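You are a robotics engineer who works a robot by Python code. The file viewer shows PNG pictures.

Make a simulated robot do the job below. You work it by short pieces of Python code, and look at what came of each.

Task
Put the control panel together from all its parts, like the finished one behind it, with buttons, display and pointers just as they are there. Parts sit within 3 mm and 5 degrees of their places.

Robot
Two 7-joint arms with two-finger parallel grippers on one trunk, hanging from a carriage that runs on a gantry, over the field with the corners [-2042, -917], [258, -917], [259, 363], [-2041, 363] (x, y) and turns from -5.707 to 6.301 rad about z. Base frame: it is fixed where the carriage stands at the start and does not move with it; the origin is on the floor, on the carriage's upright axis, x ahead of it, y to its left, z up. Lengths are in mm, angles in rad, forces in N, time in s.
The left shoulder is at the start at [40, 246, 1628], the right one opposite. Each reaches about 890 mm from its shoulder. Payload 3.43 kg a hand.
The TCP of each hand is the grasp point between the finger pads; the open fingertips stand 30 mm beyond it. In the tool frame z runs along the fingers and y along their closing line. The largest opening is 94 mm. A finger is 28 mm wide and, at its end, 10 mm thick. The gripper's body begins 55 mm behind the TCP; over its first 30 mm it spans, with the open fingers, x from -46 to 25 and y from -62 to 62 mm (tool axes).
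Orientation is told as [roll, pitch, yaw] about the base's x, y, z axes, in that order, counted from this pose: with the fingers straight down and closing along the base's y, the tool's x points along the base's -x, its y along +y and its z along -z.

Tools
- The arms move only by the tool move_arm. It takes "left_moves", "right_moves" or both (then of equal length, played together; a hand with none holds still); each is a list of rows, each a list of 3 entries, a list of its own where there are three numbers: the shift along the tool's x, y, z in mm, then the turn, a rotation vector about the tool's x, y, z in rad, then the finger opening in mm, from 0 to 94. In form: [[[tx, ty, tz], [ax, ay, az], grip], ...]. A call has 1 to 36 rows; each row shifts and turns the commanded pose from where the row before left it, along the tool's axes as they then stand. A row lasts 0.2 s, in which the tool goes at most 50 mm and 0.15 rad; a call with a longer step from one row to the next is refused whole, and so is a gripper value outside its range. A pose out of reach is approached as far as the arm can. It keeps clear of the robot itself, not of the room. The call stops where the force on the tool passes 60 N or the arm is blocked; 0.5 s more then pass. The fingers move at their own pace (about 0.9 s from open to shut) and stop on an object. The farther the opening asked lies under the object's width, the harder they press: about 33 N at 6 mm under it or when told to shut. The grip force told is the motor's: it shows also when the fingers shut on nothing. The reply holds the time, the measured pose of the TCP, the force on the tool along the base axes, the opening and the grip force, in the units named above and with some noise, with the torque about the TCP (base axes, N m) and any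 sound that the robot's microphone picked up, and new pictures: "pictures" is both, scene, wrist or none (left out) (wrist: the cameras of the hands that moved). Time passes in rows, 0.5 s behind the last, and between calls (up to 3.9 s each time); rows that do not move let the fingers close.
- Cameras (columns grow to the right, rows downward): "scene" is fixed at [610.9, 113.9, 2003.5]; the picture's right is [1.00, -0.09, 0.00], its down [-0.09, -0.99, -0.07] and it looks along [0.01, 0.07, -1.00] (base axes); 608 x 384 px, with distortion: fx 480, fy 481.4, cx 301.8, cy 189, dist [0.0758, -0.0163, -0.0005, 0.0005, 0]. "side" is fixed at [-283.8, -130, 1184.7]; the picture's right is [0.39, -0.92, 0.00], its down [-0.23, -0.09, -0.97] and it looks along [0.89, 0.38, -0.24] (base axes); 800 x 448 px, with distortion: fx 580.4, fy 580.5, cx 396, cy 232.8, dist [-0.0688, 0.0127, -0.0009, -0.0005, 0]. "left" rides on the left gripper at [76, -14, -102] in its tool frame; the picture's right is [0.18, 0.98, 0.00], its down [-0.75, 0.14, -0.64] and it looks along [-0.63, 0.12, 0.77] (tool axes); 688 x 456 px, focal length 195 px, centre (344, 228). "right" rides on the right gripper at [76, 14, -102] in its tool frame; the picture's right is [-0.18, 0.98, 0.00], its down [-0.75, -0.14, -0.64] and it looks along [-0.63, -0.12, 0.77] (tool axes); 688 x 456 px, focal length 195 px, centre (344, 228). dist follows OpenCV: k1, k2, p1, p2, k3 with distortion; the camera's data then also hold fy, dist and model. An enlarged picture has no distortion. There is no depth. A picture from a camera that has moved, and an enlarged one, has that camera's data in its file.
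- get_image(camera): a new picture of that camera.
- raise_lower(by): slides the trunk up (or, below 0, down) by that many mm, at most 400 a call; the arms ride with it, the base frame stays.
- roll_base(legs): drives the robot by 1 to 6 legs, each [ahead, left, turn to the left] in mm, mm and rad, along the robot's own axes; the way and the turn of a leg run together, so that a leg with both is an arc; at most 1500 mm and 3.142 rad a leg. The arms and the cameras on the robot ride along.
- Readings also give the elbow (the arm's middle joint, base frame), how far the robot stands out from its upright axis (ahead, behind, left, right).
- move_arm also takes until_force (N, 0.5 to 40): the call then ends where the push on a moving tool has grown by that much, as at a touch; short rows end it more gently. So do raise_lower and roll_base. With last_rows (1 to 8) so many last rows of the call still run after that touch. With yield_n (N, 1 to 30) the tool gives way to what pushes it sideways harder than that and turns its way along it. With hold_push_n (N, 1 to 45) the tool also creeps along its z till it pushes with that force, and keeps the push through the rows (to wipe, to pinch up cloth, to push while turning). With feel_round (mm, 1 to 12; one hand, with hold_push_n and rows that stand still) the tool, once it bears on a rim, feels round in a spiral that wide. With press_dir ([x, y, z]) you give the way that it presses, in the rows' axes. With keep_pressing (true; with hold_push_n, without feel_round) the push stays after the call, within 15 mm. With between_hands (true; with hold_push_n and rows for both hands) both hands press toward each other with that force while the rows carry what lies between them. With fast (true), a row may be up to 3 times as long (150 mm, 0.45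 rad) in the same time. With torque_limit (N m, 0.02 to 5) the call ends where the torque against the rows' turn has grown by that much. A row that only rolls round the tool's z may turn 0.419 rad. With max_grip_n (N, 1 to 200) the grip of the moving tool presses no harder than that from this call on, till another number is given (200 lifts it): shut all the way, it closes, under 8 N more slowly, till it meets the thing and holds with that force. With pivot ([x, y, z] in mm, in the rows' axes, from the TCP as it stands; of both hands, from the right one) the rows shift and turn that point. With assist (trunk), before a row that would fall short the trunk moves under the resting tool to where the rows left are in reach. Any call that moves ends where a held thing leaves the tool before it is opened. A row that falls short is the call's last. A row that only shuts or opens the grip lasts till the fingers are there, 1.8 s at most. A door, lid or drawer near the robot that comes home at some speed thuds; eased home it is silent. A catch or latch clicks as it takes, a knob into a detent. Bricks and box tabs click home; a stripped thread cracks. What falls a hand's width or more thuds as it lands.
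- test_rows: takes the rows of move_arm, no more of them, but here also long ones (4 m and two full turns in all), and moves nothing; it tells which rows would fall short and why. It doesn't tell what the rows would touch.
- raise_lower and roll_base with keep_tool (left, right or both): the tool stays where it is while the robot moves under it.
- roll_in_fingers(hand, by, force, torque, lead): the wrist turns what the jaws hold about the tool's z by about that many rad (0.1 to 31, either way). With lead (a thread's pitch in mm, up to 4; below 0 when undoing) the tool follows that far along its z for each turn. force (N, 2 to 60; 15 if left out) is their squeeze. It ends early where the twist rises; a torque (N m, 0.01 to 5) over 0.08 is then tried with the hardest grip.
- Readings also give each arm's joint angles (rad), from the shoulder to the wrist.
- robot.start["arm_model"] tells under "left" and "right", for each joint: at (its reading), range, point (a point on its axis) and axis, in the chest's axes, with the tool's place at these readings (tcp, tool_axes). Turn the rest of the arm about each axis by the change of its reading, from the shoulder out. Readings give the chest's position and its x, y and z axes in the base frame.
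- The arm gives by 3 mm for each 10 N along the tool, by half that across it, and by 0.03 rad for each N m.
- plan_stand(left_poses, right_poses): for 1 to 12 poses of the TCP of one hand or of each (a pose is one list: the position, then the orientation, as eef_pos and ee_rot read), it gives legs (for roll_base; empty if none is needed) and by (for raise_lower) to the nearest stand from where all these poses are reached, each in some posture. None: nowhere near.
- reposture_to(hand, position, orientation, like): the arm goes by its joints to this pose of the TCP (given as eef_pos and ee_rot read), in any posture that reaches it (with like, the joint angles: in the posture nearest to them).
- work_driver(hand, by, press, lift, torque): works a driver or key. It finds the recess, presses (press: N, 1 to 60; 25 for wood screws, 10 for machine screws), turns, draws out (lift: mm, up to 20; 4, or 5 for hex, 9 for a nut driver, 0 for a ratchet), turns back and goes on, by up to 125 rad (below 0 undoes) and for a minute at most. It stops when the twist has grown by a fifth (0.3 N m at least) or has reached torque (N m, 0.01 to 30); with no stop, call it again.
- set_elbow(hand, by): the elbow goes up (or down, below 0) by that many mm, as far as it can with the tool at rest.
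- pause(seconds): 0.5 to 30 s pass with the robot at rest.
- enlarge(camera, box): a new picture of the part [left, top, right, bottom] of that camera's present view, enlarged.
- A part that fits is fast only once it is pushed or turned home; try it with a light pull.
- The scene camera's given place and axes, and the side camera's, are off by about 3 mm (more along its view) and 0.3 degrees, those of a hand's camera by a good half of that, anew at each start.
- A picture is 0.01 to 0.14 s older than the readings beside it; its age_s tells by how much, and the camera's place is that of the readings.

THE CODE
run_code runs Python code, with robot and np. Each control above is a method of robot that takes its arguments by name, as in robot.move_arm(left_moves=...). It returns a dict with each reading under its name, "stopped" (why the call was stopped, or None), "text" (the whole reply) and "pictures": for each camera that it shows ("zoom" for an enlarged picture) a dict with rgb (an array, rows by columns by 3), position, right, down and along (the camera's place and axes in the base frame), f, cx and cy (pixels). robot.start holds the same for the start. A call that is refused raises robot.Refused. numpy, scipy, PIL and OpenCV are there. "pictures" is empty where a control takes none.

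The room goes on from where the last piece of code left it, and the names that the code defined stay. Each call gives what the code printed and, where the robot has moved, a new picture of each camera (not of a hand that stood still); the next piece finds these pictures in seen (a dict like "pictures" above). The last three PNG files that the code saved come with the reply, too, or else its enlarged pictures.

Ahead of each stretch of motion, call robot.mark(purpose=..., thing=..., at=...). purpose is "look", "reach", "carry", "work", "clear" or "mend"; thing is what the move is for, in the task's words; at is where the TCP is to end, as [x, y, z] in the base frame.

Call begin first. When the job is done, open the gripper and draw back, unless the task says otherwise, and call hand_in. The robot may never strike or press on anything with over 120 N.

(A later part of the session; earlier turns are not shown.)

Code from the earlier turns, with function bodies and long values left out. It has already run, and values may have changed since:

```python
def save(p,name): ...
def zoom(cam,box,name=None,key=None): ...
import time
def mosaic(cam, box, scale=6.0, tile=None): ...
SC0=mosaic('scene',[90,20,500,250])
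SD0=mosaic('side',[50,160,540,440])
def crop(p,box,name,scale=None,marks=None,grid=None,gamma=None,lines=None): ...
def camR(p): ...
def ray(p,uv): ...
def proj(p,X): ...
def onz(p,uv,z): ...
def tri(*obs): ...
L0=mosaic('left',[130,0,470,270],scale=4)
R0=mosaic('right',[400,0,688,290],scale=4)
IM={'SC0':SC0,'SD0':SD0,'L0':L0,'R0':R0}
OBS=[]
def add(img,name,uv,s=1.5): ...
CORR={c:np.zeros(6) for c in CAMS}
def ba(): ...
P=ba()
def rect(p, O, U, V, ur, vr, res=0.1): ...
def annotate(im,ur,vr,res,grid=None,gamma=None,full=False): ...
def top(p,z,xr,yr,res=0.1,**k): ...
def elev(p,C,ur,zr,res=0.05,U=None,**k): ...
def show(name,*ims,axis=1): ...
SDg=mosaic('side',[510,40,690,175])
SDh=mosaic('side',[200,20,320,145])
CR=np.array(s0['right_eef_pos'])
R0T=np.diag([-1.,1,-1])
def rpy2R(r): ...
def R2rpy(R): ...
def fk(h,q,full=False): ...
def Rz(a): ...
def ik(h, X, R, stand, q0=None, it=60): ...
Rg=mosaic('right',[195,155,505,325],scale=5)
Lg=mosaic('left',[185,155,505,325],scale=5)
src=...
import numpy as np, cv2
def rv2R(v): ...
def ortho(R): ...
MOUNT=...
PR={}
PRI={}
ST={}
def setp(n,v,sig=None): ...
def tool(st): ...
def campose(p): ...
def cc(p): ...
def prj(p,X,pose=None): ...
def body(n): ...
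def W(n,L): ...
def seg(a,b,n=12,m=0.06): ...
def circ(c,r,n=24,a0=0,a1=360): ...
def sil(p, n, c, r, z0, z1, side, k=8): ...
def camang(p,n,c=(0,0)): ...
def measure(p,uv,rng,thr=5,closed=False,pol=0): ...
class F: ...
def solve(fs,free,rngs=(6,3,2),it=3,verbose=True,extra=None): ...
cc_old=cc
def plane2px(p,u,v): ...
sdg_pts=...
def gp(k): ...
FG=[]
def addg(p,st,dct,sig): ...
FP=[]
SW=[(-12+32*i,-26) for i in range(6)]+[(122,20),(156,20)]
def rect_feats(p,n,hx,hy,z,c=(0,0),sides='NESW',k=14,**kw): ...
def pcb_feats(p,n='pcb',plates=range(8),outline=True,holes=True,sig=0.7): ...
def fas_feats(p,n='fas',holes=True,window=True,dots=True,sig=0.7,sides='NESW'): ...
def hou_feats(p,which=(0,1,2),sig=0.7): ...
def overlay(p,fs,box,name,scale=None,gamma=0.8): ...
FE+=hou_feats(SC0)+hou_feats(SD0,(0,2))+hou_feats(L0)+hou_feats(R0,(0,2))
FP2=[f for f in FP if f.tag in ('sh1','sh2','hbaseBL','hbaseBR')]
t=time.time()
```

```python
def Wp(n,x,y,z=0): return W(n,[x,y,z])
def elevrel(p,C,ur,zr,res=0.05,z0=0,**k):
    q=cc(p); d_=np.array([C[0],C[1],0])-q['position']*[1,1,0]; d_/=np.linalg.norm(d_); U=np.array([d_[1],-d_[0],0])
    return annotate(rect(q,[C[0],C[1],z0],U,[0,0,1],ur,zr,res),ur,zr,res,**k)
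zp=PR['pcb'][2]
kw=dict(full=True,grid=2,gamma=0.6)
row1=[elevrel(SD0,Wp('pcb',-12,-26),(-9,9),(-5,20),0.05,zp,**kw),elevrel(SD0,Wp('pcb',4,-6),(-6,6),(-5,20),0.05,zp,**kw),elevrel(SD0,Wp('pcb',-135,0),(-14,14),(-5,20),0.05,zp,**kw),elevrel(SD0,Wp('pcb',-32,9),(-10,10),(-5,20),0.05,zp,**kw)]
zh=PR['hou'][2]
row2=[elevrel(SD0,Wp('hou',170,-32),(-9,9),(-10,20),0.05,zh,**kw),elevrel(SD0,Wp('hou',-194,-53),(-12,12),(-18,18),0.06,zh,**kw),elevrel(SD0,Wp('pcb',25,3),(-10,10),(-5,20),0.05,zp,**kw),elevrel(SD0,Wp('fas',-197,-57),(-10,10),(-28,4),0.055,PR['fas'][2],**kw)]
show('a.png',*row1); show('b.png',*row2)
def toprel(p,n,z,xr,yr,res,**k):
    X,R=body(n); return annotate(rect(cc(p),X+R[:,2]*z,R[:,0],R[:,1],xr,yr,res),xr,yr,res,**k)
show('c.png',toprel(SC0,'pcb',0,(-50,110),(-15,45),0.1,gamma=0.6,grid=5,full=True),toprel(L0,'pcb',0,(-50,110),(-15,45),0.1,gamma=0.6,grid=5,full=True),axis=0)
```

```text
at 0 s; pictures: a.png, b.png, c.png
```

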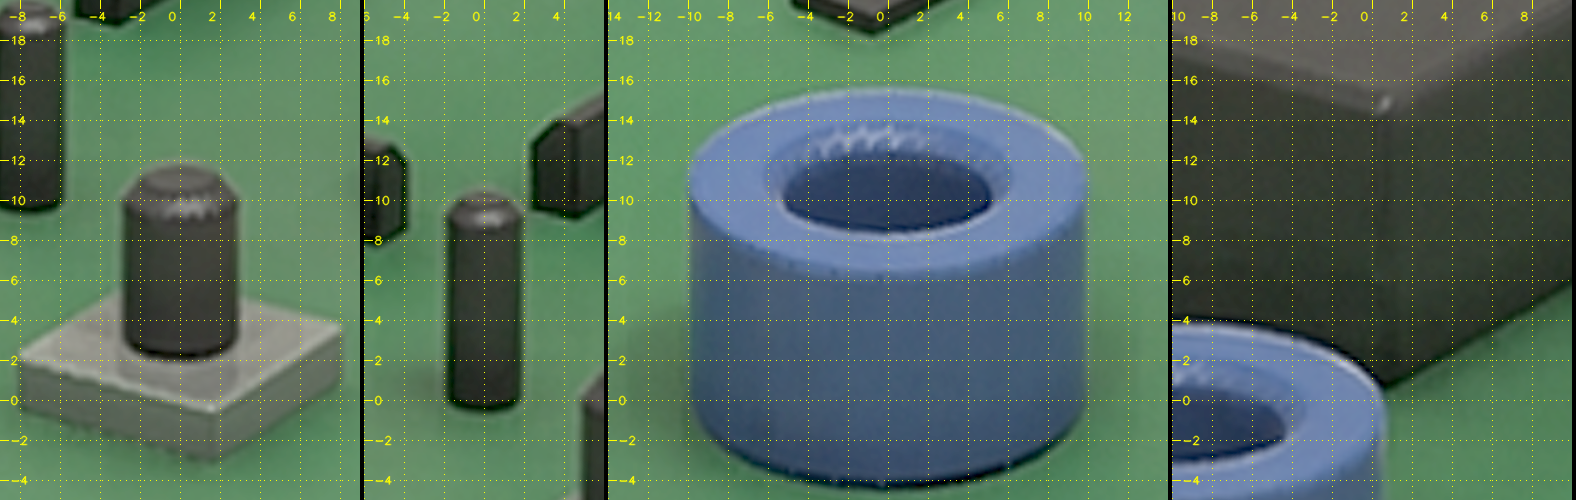

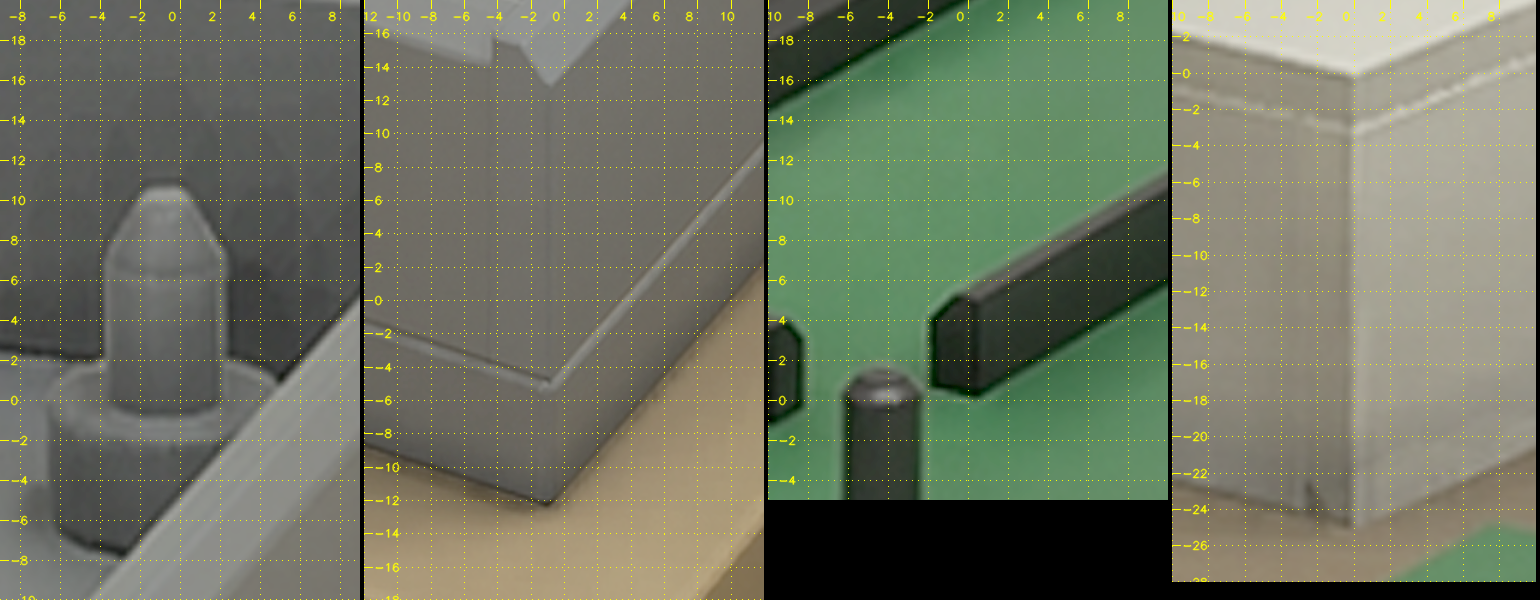

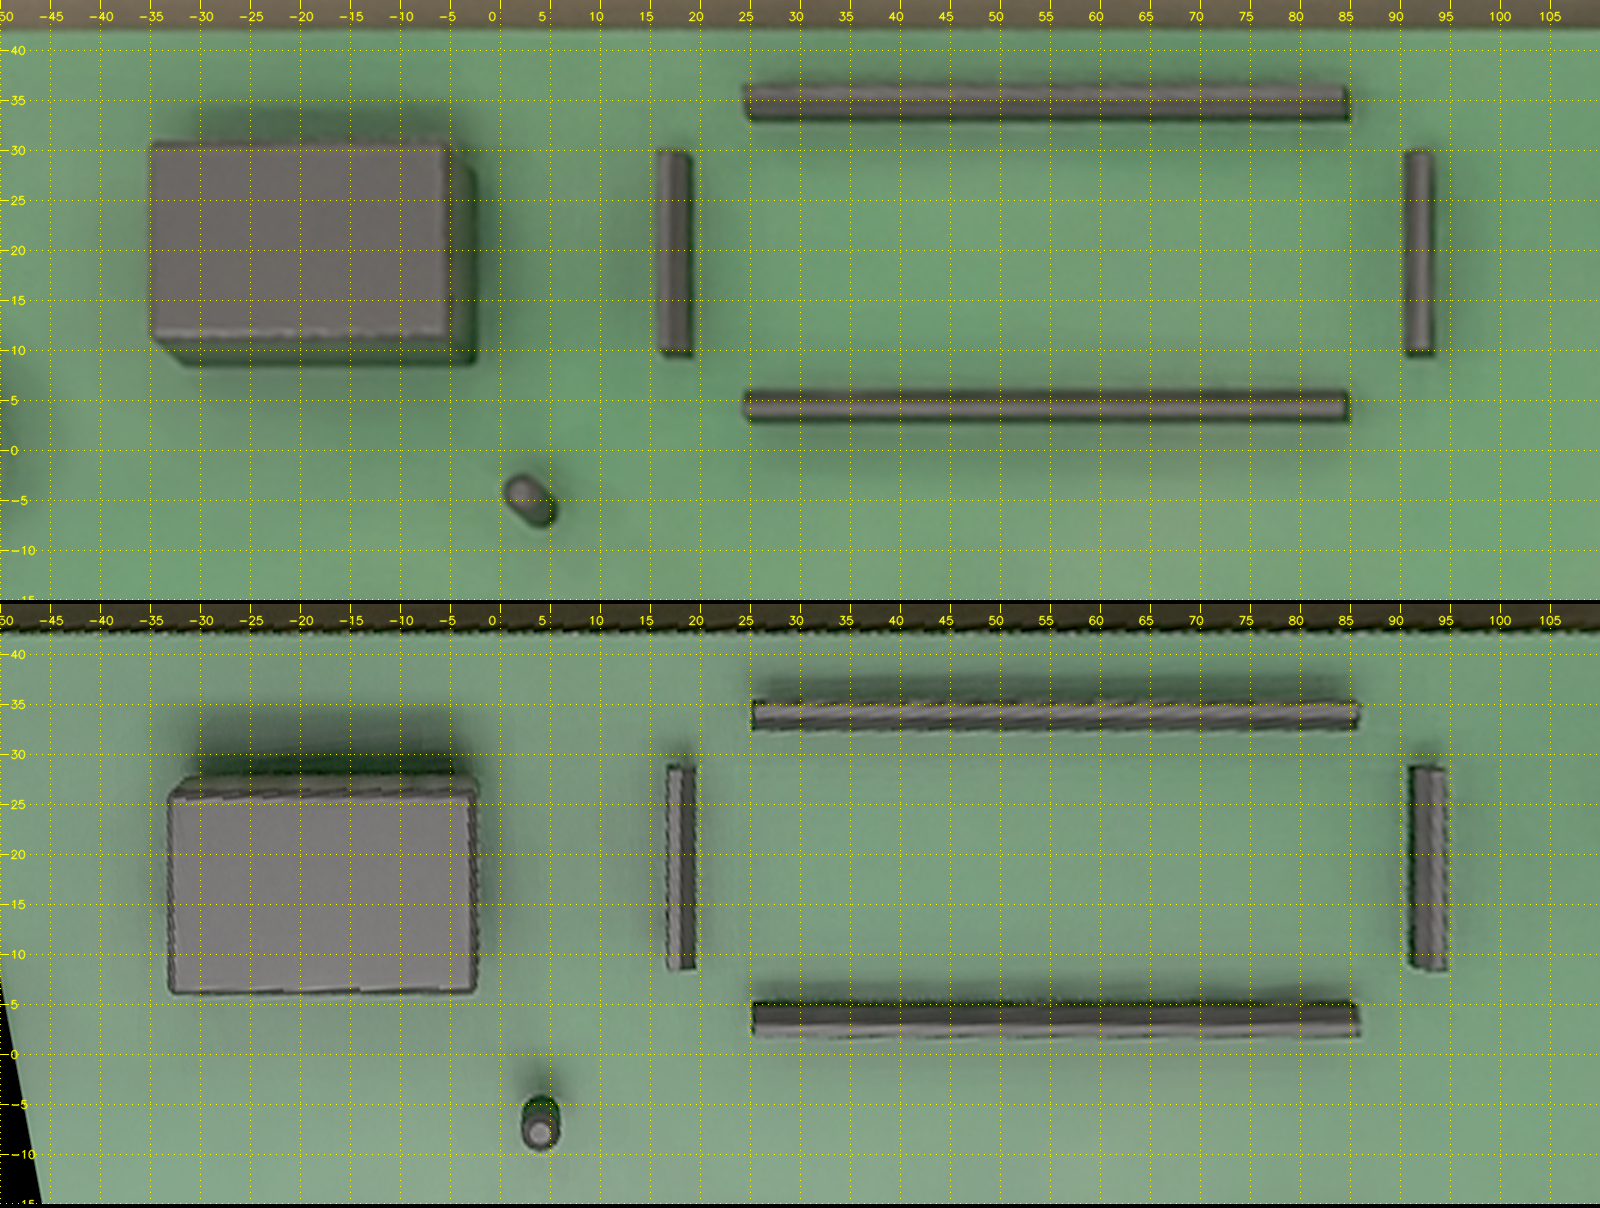

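```python
zt=847.5
Q={}
for k,uv,h in [('green',(1378,1056),23.5),('white',(1521,1089),23.5),('orange',(1635,1121),23.5),('blue',(1739,1100),23.5),('red',(1890,1070),23.5),('grey',(2019,1088),23.5),('black',(2169,1036),23.5),('yellow',(2281,1029),23.5),
   ('knobB',(2091,897),21),('knobS',(2339,846),21),('ringB',(1700,955),6),('ringS',(1896,906),6),('disp',(1855,748),12),('lens',(2165,711),15),('guide',(1381,754),8)]:
    Q[k]=onz(cc(SC0),uv,zt+h); print(k,Q[k])
kw=dict(full=True,grid=2,gamma=0.6)
show('a.png',elevrel(SD0,Q['white'],(-13,13),(-6,28),0.06,zt,**kw),elevrel(SD0,Q['knobB'],(-25,25),(-8,30),0.07,zt,**kw),elevrel(SD0,Q['knobS'],(-16,16),(-8,30),0.07,zt,**kw))
show('b.png',elevrel(SD0,Q['ringB'],(-33,33),(-12,18),0.08,zt,**kw),elevrel(SD0,Q['ringS'],(-25,25),(-12,18),0.08,zt,**kw))
show('c.png',top(SC0,zt+8,(575,760),(270,380),0.14,grid=10,full=True,gamma=0.8),top(SC0,zt+12,(820,1030),(255,325),0.14,grid=10,full=True,gamma=0.8),axis=0)
```

```text
green [660.6  170.36 871.  ]
white [715.77 152.79 871.  ]
orange [759.48 136.56 871.  ]
blue [801.13 141.49 871.  ]
red [861.66 148.46 871.  ]
grey [911.72 137.26 871.  ]
black [972.85 152.92 871.  ]
yellow [1017.25  152.09  871.  ]
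knobB [948.46 210.56 868.5 ]
knobS [1048.86  222.86  868.5 ]
ringB [793.86 201.23 853.5 ]
ringS [874.31 214.56 853.5 ]
disp [862.66 278.92 859.5 ]
lens [987.43 283.32 862.5 ]
guide [672.74 292.56 855.5 ]
at 0 s; pictures: a.png, b.png, c.png
```

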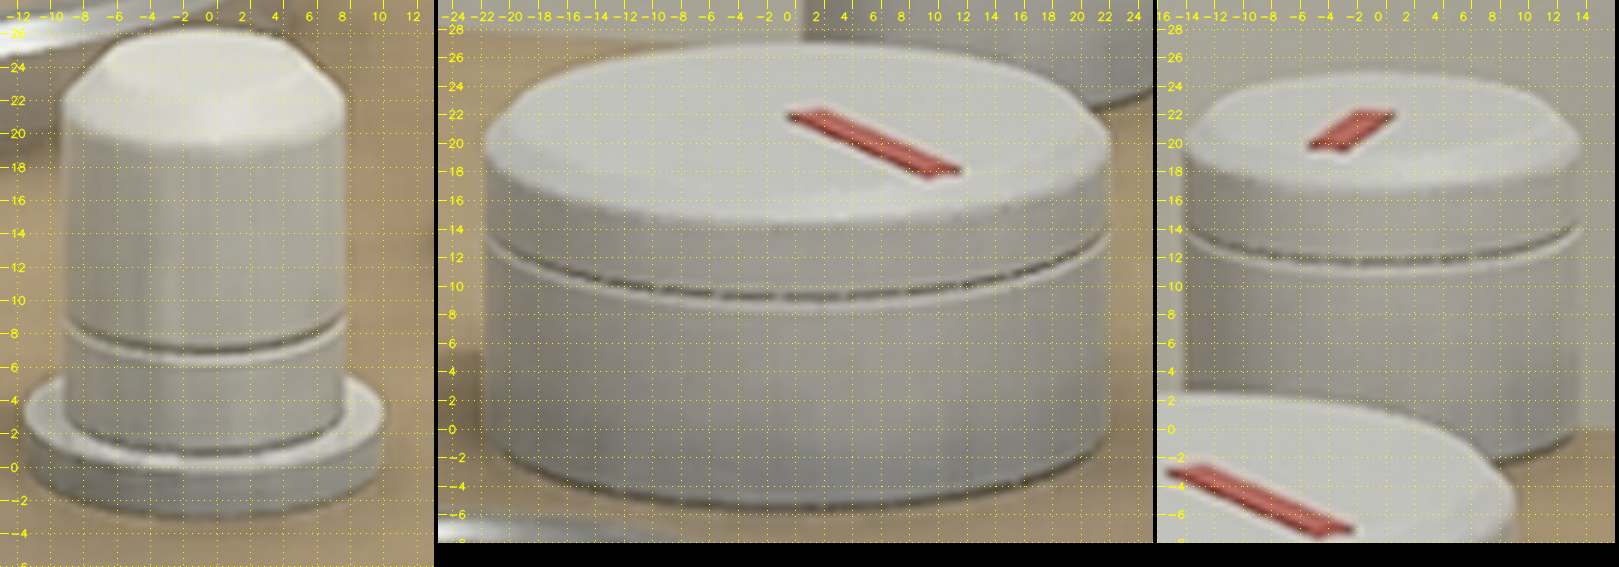

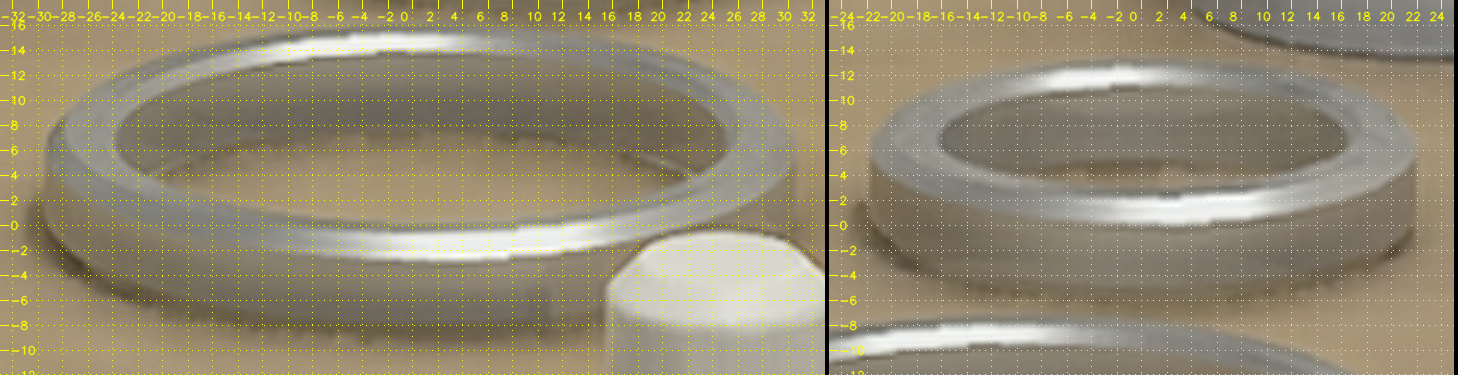

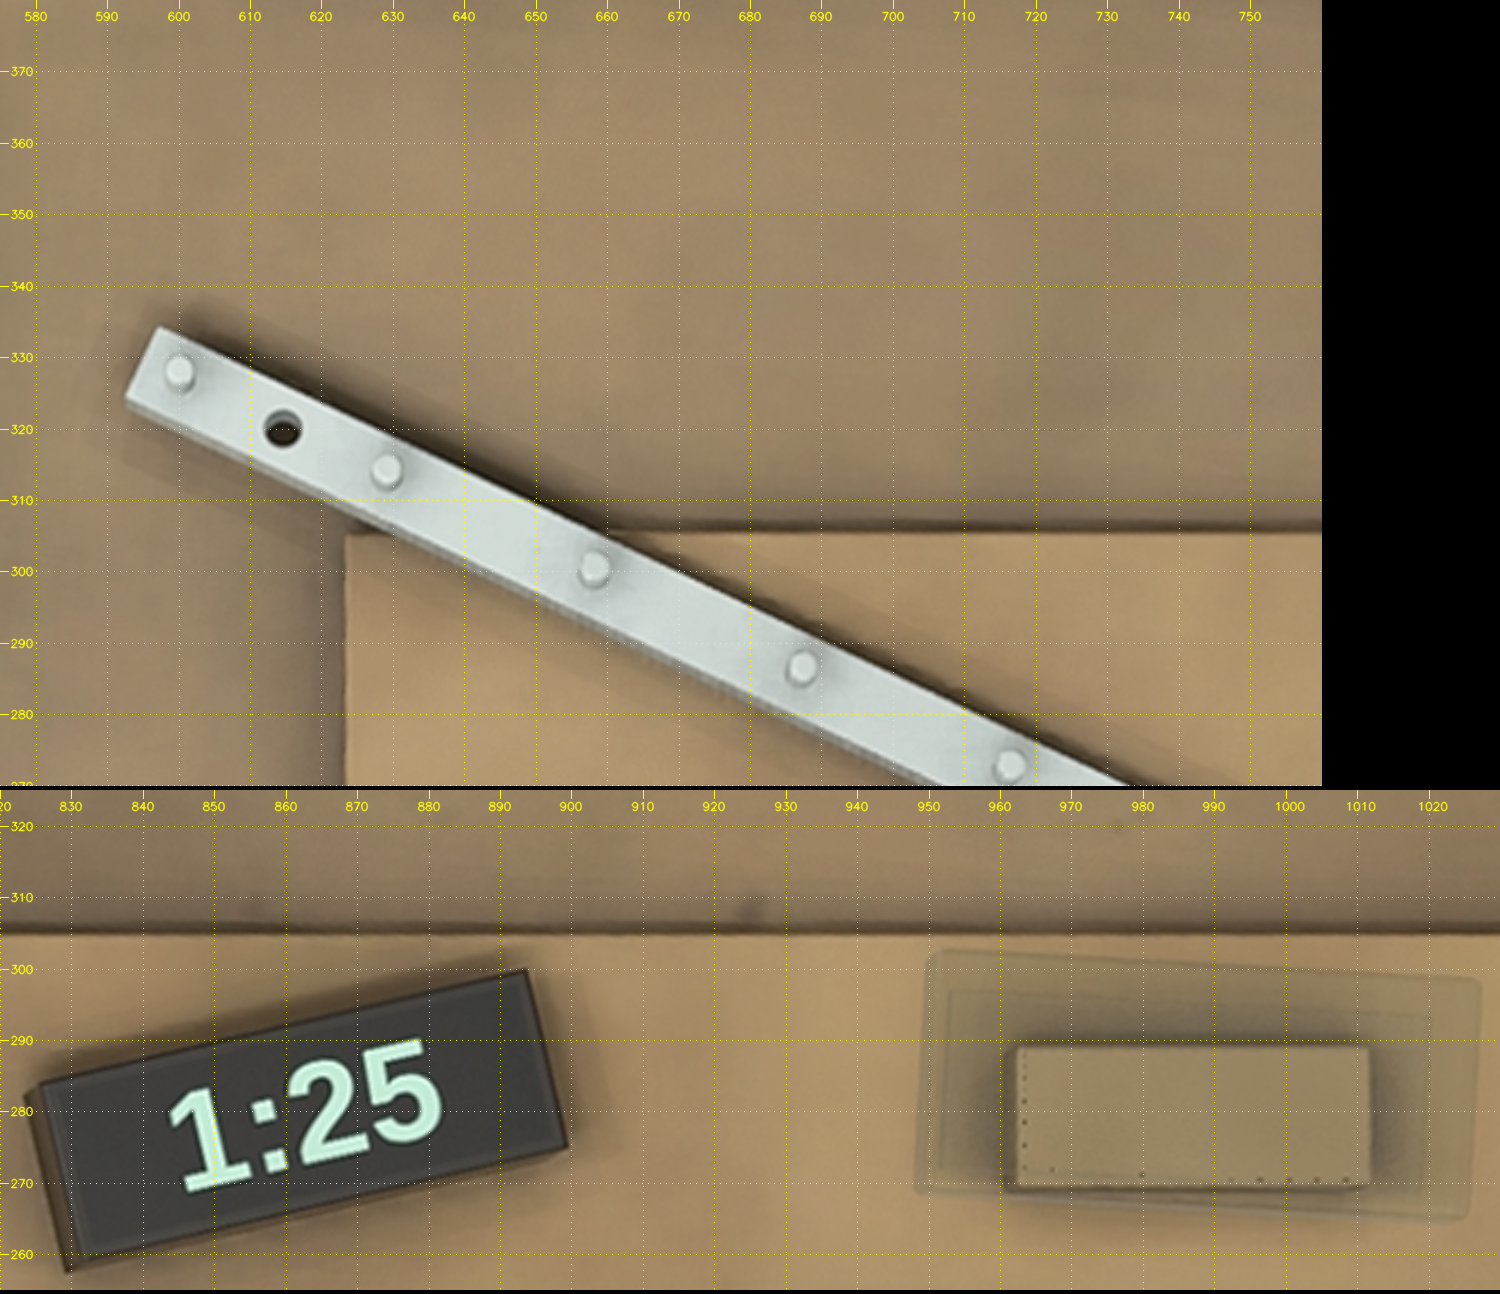

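```python
src2=r'''
def arcF(p,n,r,z,half,near=True,c=(0,0),k=12,**kw):
    a=camang(p,n,c)+(0 if near else 180)
    rr=r if callable(r) else (lambda:r); zz=z if callable(z) else (lambda:z)
    if half>=180: return [F(p,lambda:W(n,circ([*c,zz()],rr(),2*k)),closed=True,tag=n,**kw)]
    return [F(p,lambda:W(n,circ([*c,zz()],rr(),k,a-half,a+half)),tag=n,**kw)]
def silF(p,n,r,z0,z1,c=(0,0),k=8,sides=(1,-1),**kw):
    rr=r if callable(r) else (lambda:r)
    return [F(p,lambda s_=s_:sil(p,n,c,rr(),z0,z1,s_,k),tag=n,**kw) for s_ in sides]
def D(n,i): return lambda:PR[n][i]
def btn_feats(p,n,held=False):
    out=[]
    if p['cam']=='scene':
        out+=arcF(p,n,D('bd',0),0,70)+arcF(p,n,D('bd',2),D('bd',3),180,thr=2)+arcF(p,n,D('bd',1),lambda:PR['bd'][3]-2.5,60,near=False,sig=1.2)
    else:
        if not held: out+=silF(p,n,D('bd',1),10,20)
        out+=arcF(p,n,D('bd',0),0,60)+arcF(p,n,D('bd',2),D('bd',3),50,near=False,thr=2)+arcF(p,n,D('bd',1),D('bd',4),55,thr=2,rng=1.5,pol=0,sig=2)
    return out
def knob_feats(p,n):
    k='kd'+n[-1]; out=[]
    out+=arcF(p,n,D(k,0),0,70,thr=3)+arcF(p,n,lambda:PR[k][0]-PR[k][2],D(k,1),45,near=False,thr=2) if p['cam']!='scene' else arcF(p,n,D(k,0),0,60,thr=3)+arcF(p,n,D(k,0),lambda:PR[k][1]-PR[k][2],80,near=False,thr=2)
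    if p['cam']!='scene': out+=silF(p,n,D(k,0),5,19)
    L=lambda:PR[k][3]; z=lambda:PR[k][1]+0.2
    for sg in (1,-1): out.append(F(p,lambda sg=sg:W(n,seg([sg*1.6,0,z()],[sg*1.6,L(),z()],10,0.12)),tag='ptr'))
    return out
def ring_feats(p,n):
    k='rd'+n[-1]
    if p['cam']=='scene': return arcF(p,n,D(k,0),lambda:PR[k][2]-1,80,near=False,k=20)+arcF(p,n,D(k,1),D(k,2),180,k=16)
    return silF(p,n,D(k,0),1,5.5,k=4)+arcF(p,n,D(k,1),D(k,2),180,k=16)+arcF(p,n,D(k,0),0,60,thr=2)
def box_feats(p,n,hx,hy,z0,z1,k=10,vert=True,top_near=True,bottom=True,**kw):
    X,R=body(n); o=(campose(p)[0]-X)@R; out=[]
    vis={'N':o[1]>hy(),'S':o[1]<-hy(),'E':o[0]>hx(),'W':o[0]<-hx()}
    for s_ in 'NESW':
        kk=k if s_ in 'NS' else 6
        if top_near or not vis[s_]: out+=rect_feats(p,n,hx,hy,z1,sides=s_,k=kk,**kw)
        if vis[s_] and bottom: out+=rect_feats(p,n,hx,hy,z0,sides=s_,k=kk,**kw)
    if vert:
        for sx,sy,a,b in [(1,1,'E','N'),(1,-1,'E','S'),(-1,-1,'W','S'),(-1,1,'W','N')]:
            if vis[a]!=vis[b]: out.append(F(p,lambda sx=sx,sy=sy:W(n,seg([sx*(hx()-.1),sy*(hy()-.1),z0()],[sx*(hx()-.1),sy*(hy()-.1),z1()],5,0.2)),tag=n,**kw))
    return out
ZERO=lambda:0.
def disp_feats(p,n='disp'): return box_feats(p,n,D('dd',0),D('dd',1),ZERO,D('dd',2),vert=p['cam']!='scene',top_near=False,thr=3)
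def lens_feats(p,n='lens'): return box_feats(p,n,D('ld',0),D('ld',1),ZERO,D('ld',2),vert=p['cam']!='scene',top_near=False,thr=1.2)
def guide_feats(p,n='guide'):
    out=box_feats(p,n,D('gd',0),D('gd',1),ZERO,D('gd',2),k=24,vert=p['cam']!='scene',top_near=True,bottom=p['cam']!='scene',thr=3)
    for x in (-64,64): out+=arcF(p,n,D('gd',3),D('gd',2),180,c=(x,0),k=6)
    if p['cam']=='side':
        for x in range(-80,81,32): out+=silF(p,n,2,11,13.5,c=(x,0),k=3)+arcF(p,n,1.4,D('gd',4),40,near=False,c=(x,0),k=3)
    return out
def shaft_feats(p,n):
    if p['cam']=='scene': return arcF(p,n,7.5,10,70)+arcF(p,n,3,D('sd',0),180,thr=2,k=5)
    return silF(p,n,4,18,34)+silF(p,n,7.5,10.5,14.5,k=4)+arcF(p,n,7.5,10,50)+arcF(p,n,3,D('sd',0),45,near=False,k=5)
'''
open('fw2.py','w').write(src2); exec(src2)
BTN=['blue','white','yellow','grey','orange','black','red','green']
setp('bd',[11,8.5,6,24,9],[.3,.2,.3,.5,1])
for k in BTN: setp(k,[*Q[k][:2],zt,0]); PRI[k]=(PR[k].copy(),np.array([5,5,0.5,1]))
setp('kdB',[22,22,1.7,19.5],[.3,.5,.5,.1]); setp('kdS',[14,22,1.7,11.5],[.3,.5,.5,.1])
setp('knobB',[*Q['knobB'][:2],zt,2370],[5,5,.5,200]); setp('knobS',[*Q['knobS'][:2],zt,1500],[5,5,.5,200])
setp('rdB',[30,24.4,7],[.5,.5,.5]); setp('rdS',[22,16.5,7],[.5,.5,.5])
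for k in ['ringB','ringS']: setp(k,[*Q[k][:2],zt,0],[5,5,.5,1])
setp('dd',[35,13,13],[.5,.5,1]); setp('disp',[862.5,279,zt,230],[5,5,.5,100])
setp('ld',[38.5,17,5],[1,1,1]); setp('lens',[987.6,283.2,zt+10,-52],[5,5,3,100])
setp('gd',[86,5.5,8,2.6,15],[1,.5,1,.3,2]); setp('guide',[672.7,292.7,zt,-443],[5,5,1,100])
setp('sd',[37],[.5]); setp('sh1',[551.2,400.5,839.6,0],[3,3,.5,1]); setp('sh2',[611.45,106.4,839.6,0],[3,3,.5,1])
FT=[]
for p in (SC0,SD0):
    for k in BTN: FT+=btn_feats(p,k)
    for k in 'BS': FT+=knob_feats(p,'knob'+k)+ring_feats(p,'ring'+k)
    FT+=disp_feats(p)+lens_feats(p)+guide_feats(p)+shaft_feats(p,'sh1')+shaft_feats(p,'sh2')
FT+=guide_feats(R0)+shaft_feats(R0,'sh1')
TP=BTN+['bd','knobB','knobS','kdB','kdS','ringB','ringS','rdB','rdS','disp','dd','lens','ld','guide','gd','sh1','sh2','sd']
t=time.time(); sd=solve(FT,TP,rngs=(4,3,2),it=2); print(time.time()-t)
overlay(SD0,FT,[2260,360,2820,760],'a.png',scale=2.8); overlay(SC0,FT,[1600,640,2400,1180],'b.png',scale=2); overlay(SD0,FT,[1830,560,2330,780],'c.png',scale=3)
```

```text
n 1768 median |r| 0.3 prior 18.7
  blue [802.48 141.77 847.51   0.  ] +- [0.07 0.05 0.07 1.  ]
  white [716.69 153.79 847.36   0.  ] +- [0.09 0.05 0.06 1.  ]
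  yellow [1018.6   152.01  847.52    0.  ] +- [0.11 0.07 0.08 1.  ]
  grey [913.18 137.05 847.52   0.  ] +- [0.08 0.05 0.07 1.  ]
  orange [760.17 136.92 847.52   0.  ] +- [0.07 0.05 0.06 1.  ]
  black [972.51 152.34 848.04  -0.  ] +- [0.13 0.07 0.09 1.  ]
  red [862.28 148.44 847.73   0.  ] +- [0.15 0.07 0.08 1.  ]
  green [660.82 170.47 847.46  -0.  ] +- [0.07 0.05 0.08 1.  ]
  bd [10.64  8.39  5.77 24.21  9.14] +- [0.05 0.02 0.03 0.05 0.09]
  knobB [ 948.88  210.61  847.29 2367.56] +- [0.1  0.06 0.09 8.21]
  knobS [1049.53  223.43  847.29 1529.04] +- [ 0.11  0.06  0.16 13.19]
  kdB [21.81 22.18  1.78 19.5 ] +- [0.05 0.11 0.32 0.1 ]
  kdS [13.8  22.18  1.75 11.5 ] +- [0.06 0.17 0.34 0.1 ]
  ringB [793.15 200.49 847.45  -0.  ] +- [0.08 0.06 0.1  1.  ]
  ringS [873.36 214.17 847.44   0.  ] +- [0.08 0.06 0.1  1.  ]
  rdB [29.63 24.77  7.06] +- [0.08 0.05 0.11]
  rdS [21.58 16.61  7.1 ] +- [0.08 0.05 0.11]
  disp [862.29 279.41 847.83 229.1 ] +- [0.09 0.05 0.11 1.85]
  dd [35.04 13.02 13.38] +- [0.09 0.05 0.16]
  lens [987.47 283.72 857.4  -54.55] +- [0.1  0.07 0.14 2.59]
  ld [38.26 16.71  5.  ] +- [0.09 0.07 0.26]
  guide [ 672.41  292.5   847.89 -443.15] +- [0.04 0.03 0.05 0.48]
  gd [85.99  5.54  8.4   2.57 14.98] +- [0.05 0.03 0.05 0.04 0.08]
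  sh1 [551.04 400.31 840.63  -0.  ] +- [0.06 0.07 0.06 1.  ]
  sh2 [611.58 106.3  840.74  -0.  ] +- [0.09 0.04 0.06 1.  ]
  sd [36.86] +- [0.07]
12.646533250808716
at 0 s; pictures: a.png, b.png, c.png
```

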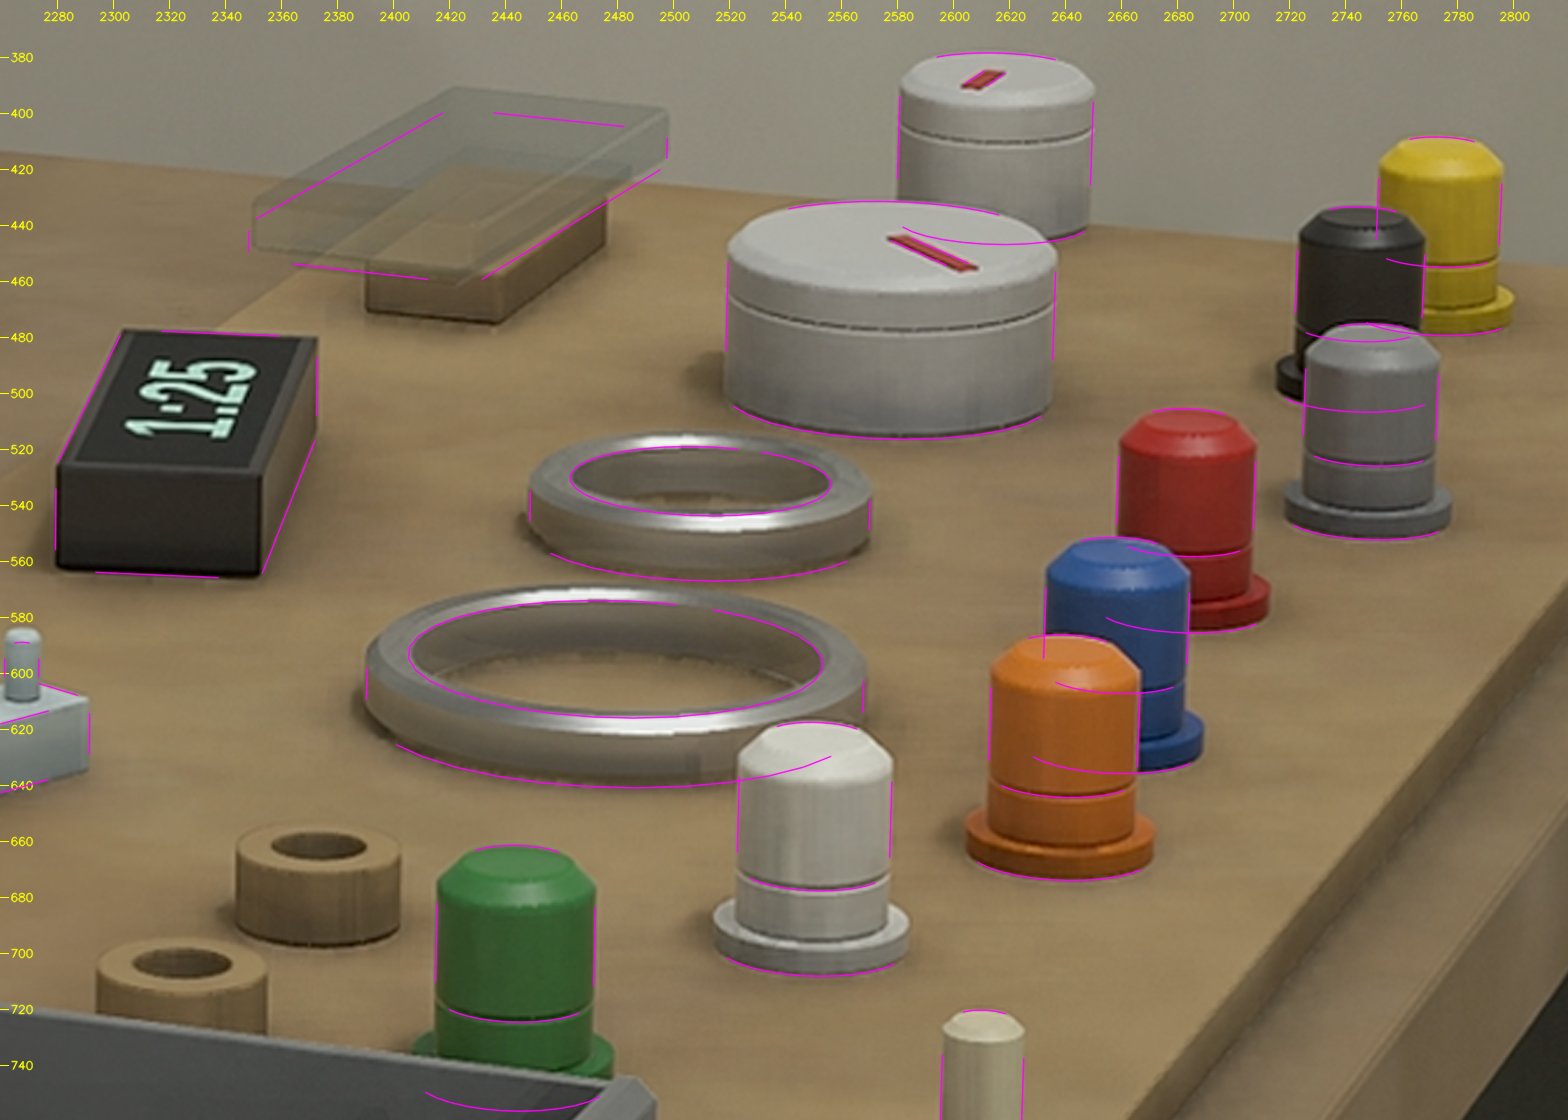

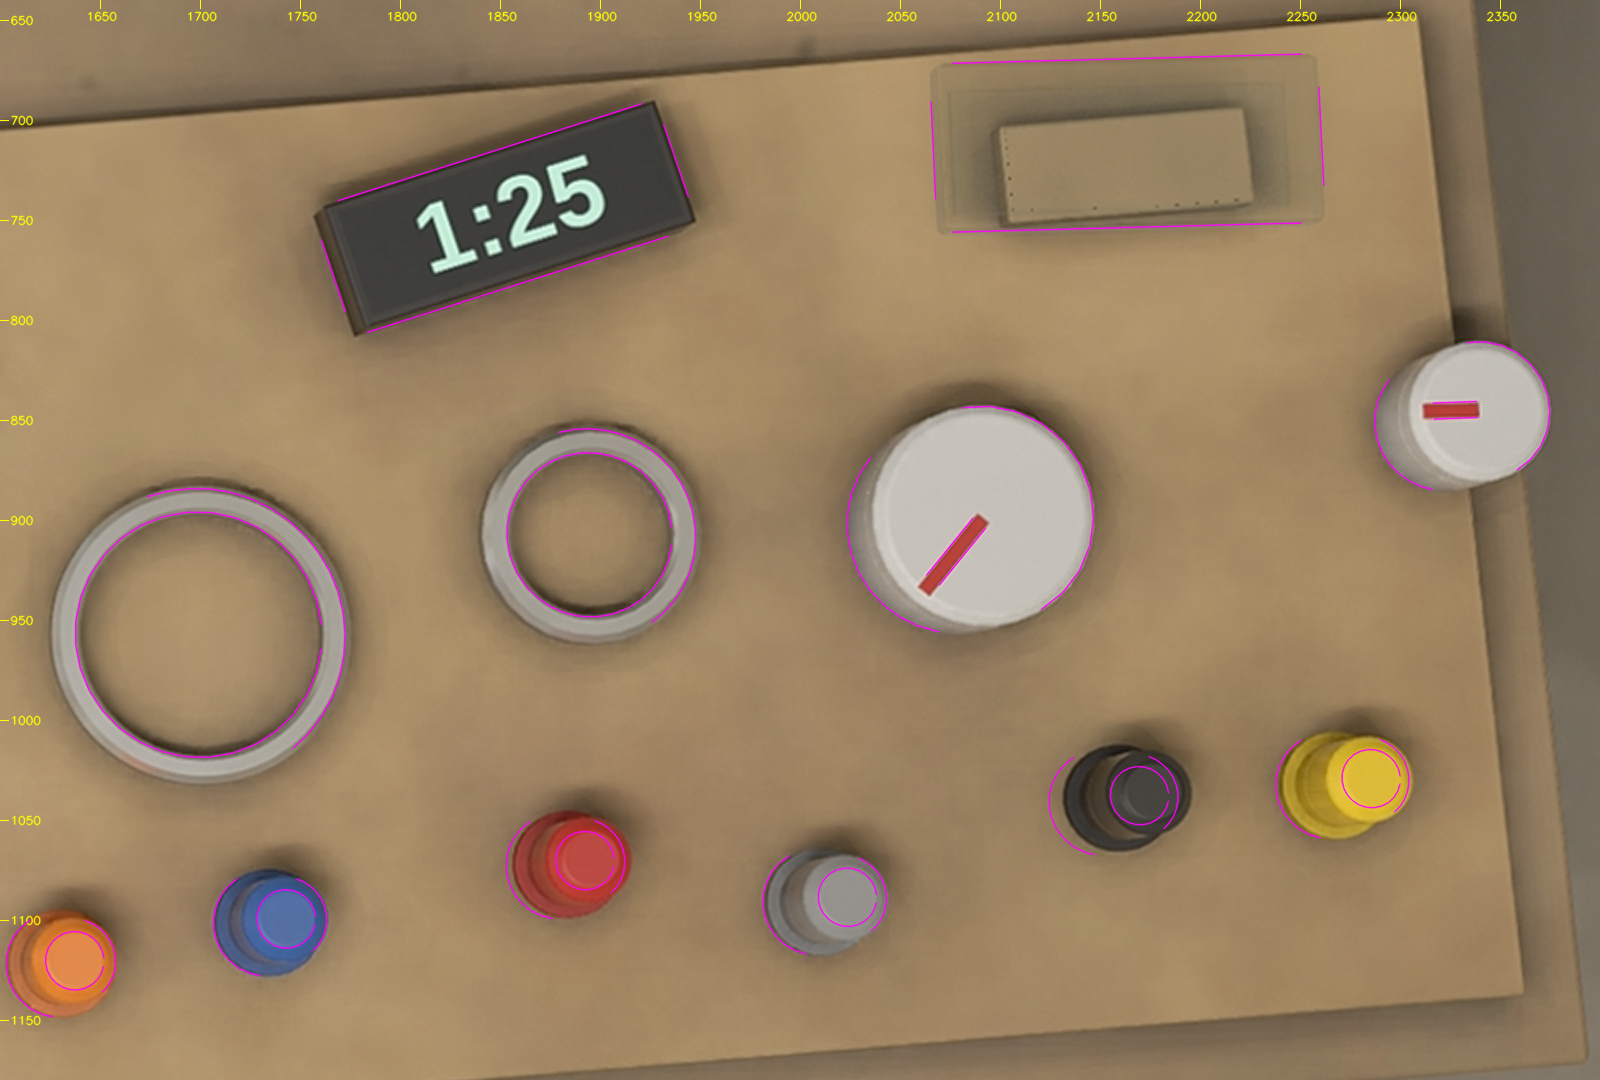

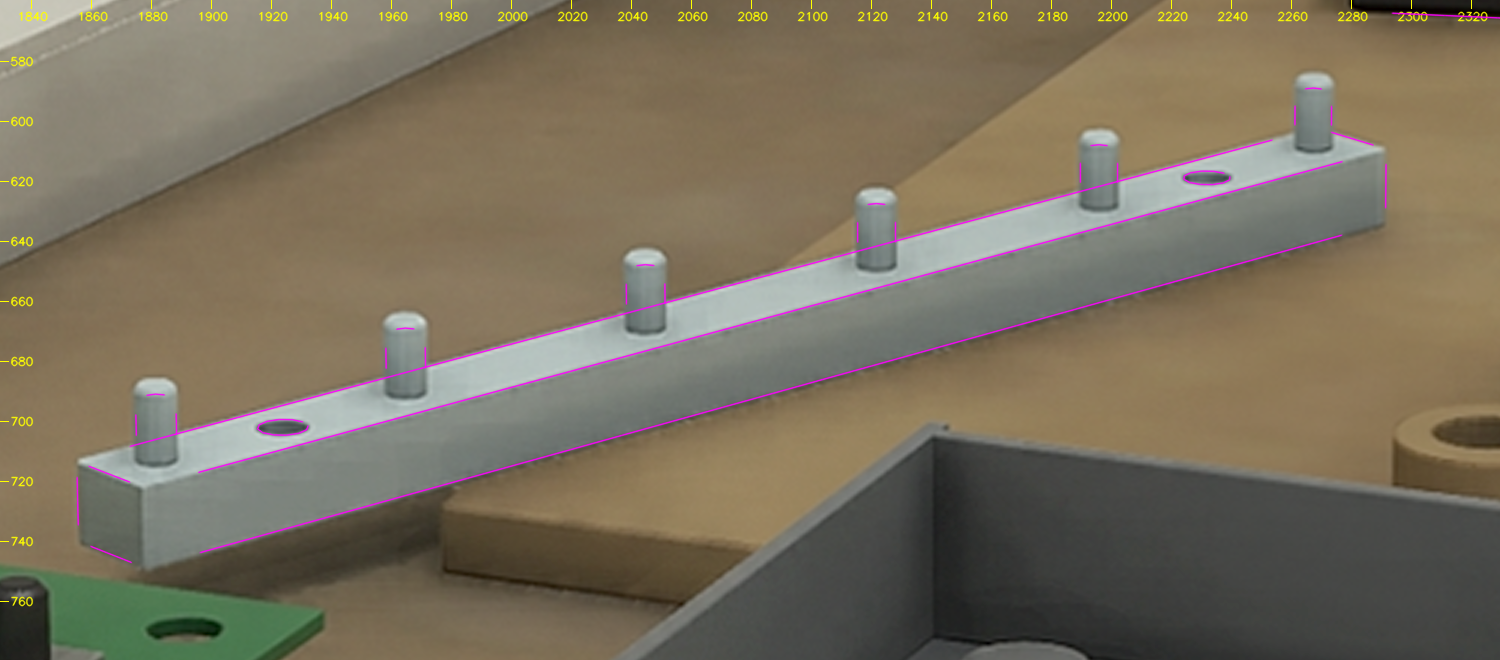

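```python
PR['black'][0]+=2.8; PR['red'][0]+=0.8; PR['yellow'][0]+=0.4; PR['lens'][2]+=2.0; PR['ld'][2]=5.8; PR['gd'][4]=16.5; PR['lens'][0]-=0.6; PR['lens'][1]-=0.3
PRI['gd'][0][4]=16.5; PRI['ld'][0][2]=6
setp('hw',[194.1,54.1,-13,15,191.1,51.1,-6,6.5],[1,1,2,2,1,1,1,1])
HP=[(-170,30),(-170,-14),(170,-32)]
def hou2_feats(p,pins=(0,1,2)):
    out=[]; hw=lambda i:D('hw',i)
    X,R=body('hou'); o=(campose(p)[0]-X)@R
    for i in pins:
        if p['cam']=='scene': out+=arcF(p,'hou',D('hd',0),0,80,c=HP[i],thr=2)
        else: out+=silF(p,'hou',3,3.5 if i<2 else 1,6.5,c=HP[i],k=4,thr=2,sig=0.4)
    out+=rect_feats(p,'hou',hw(4),hw(5),hw(3),k=20,thr=2,sig=1)
    for s_,v in {'N':o[1]>60,'S':o[1]<-60,'W':o[0]<-200}.items():
        if v: out+=rect_feats(p,'hou',hw(0),hw(1),hw(2),k=16,thr=2,sides=s_,sig=1)
    return out
FH=hou2_feats(SC0)+hou2_feats(SD0)+hou2_feats(L0,(2,))+hou2_feats(R0,())
overlay(SD0,FH,[1250,680,2560,1600],'a.png',scale=1.1,gamma=0.6); overlay(SC0,FH,[150,880,1250,1300],'b.png',scale=1.4)
```

```text
at 0 s; pictures: a.png, b.png
```

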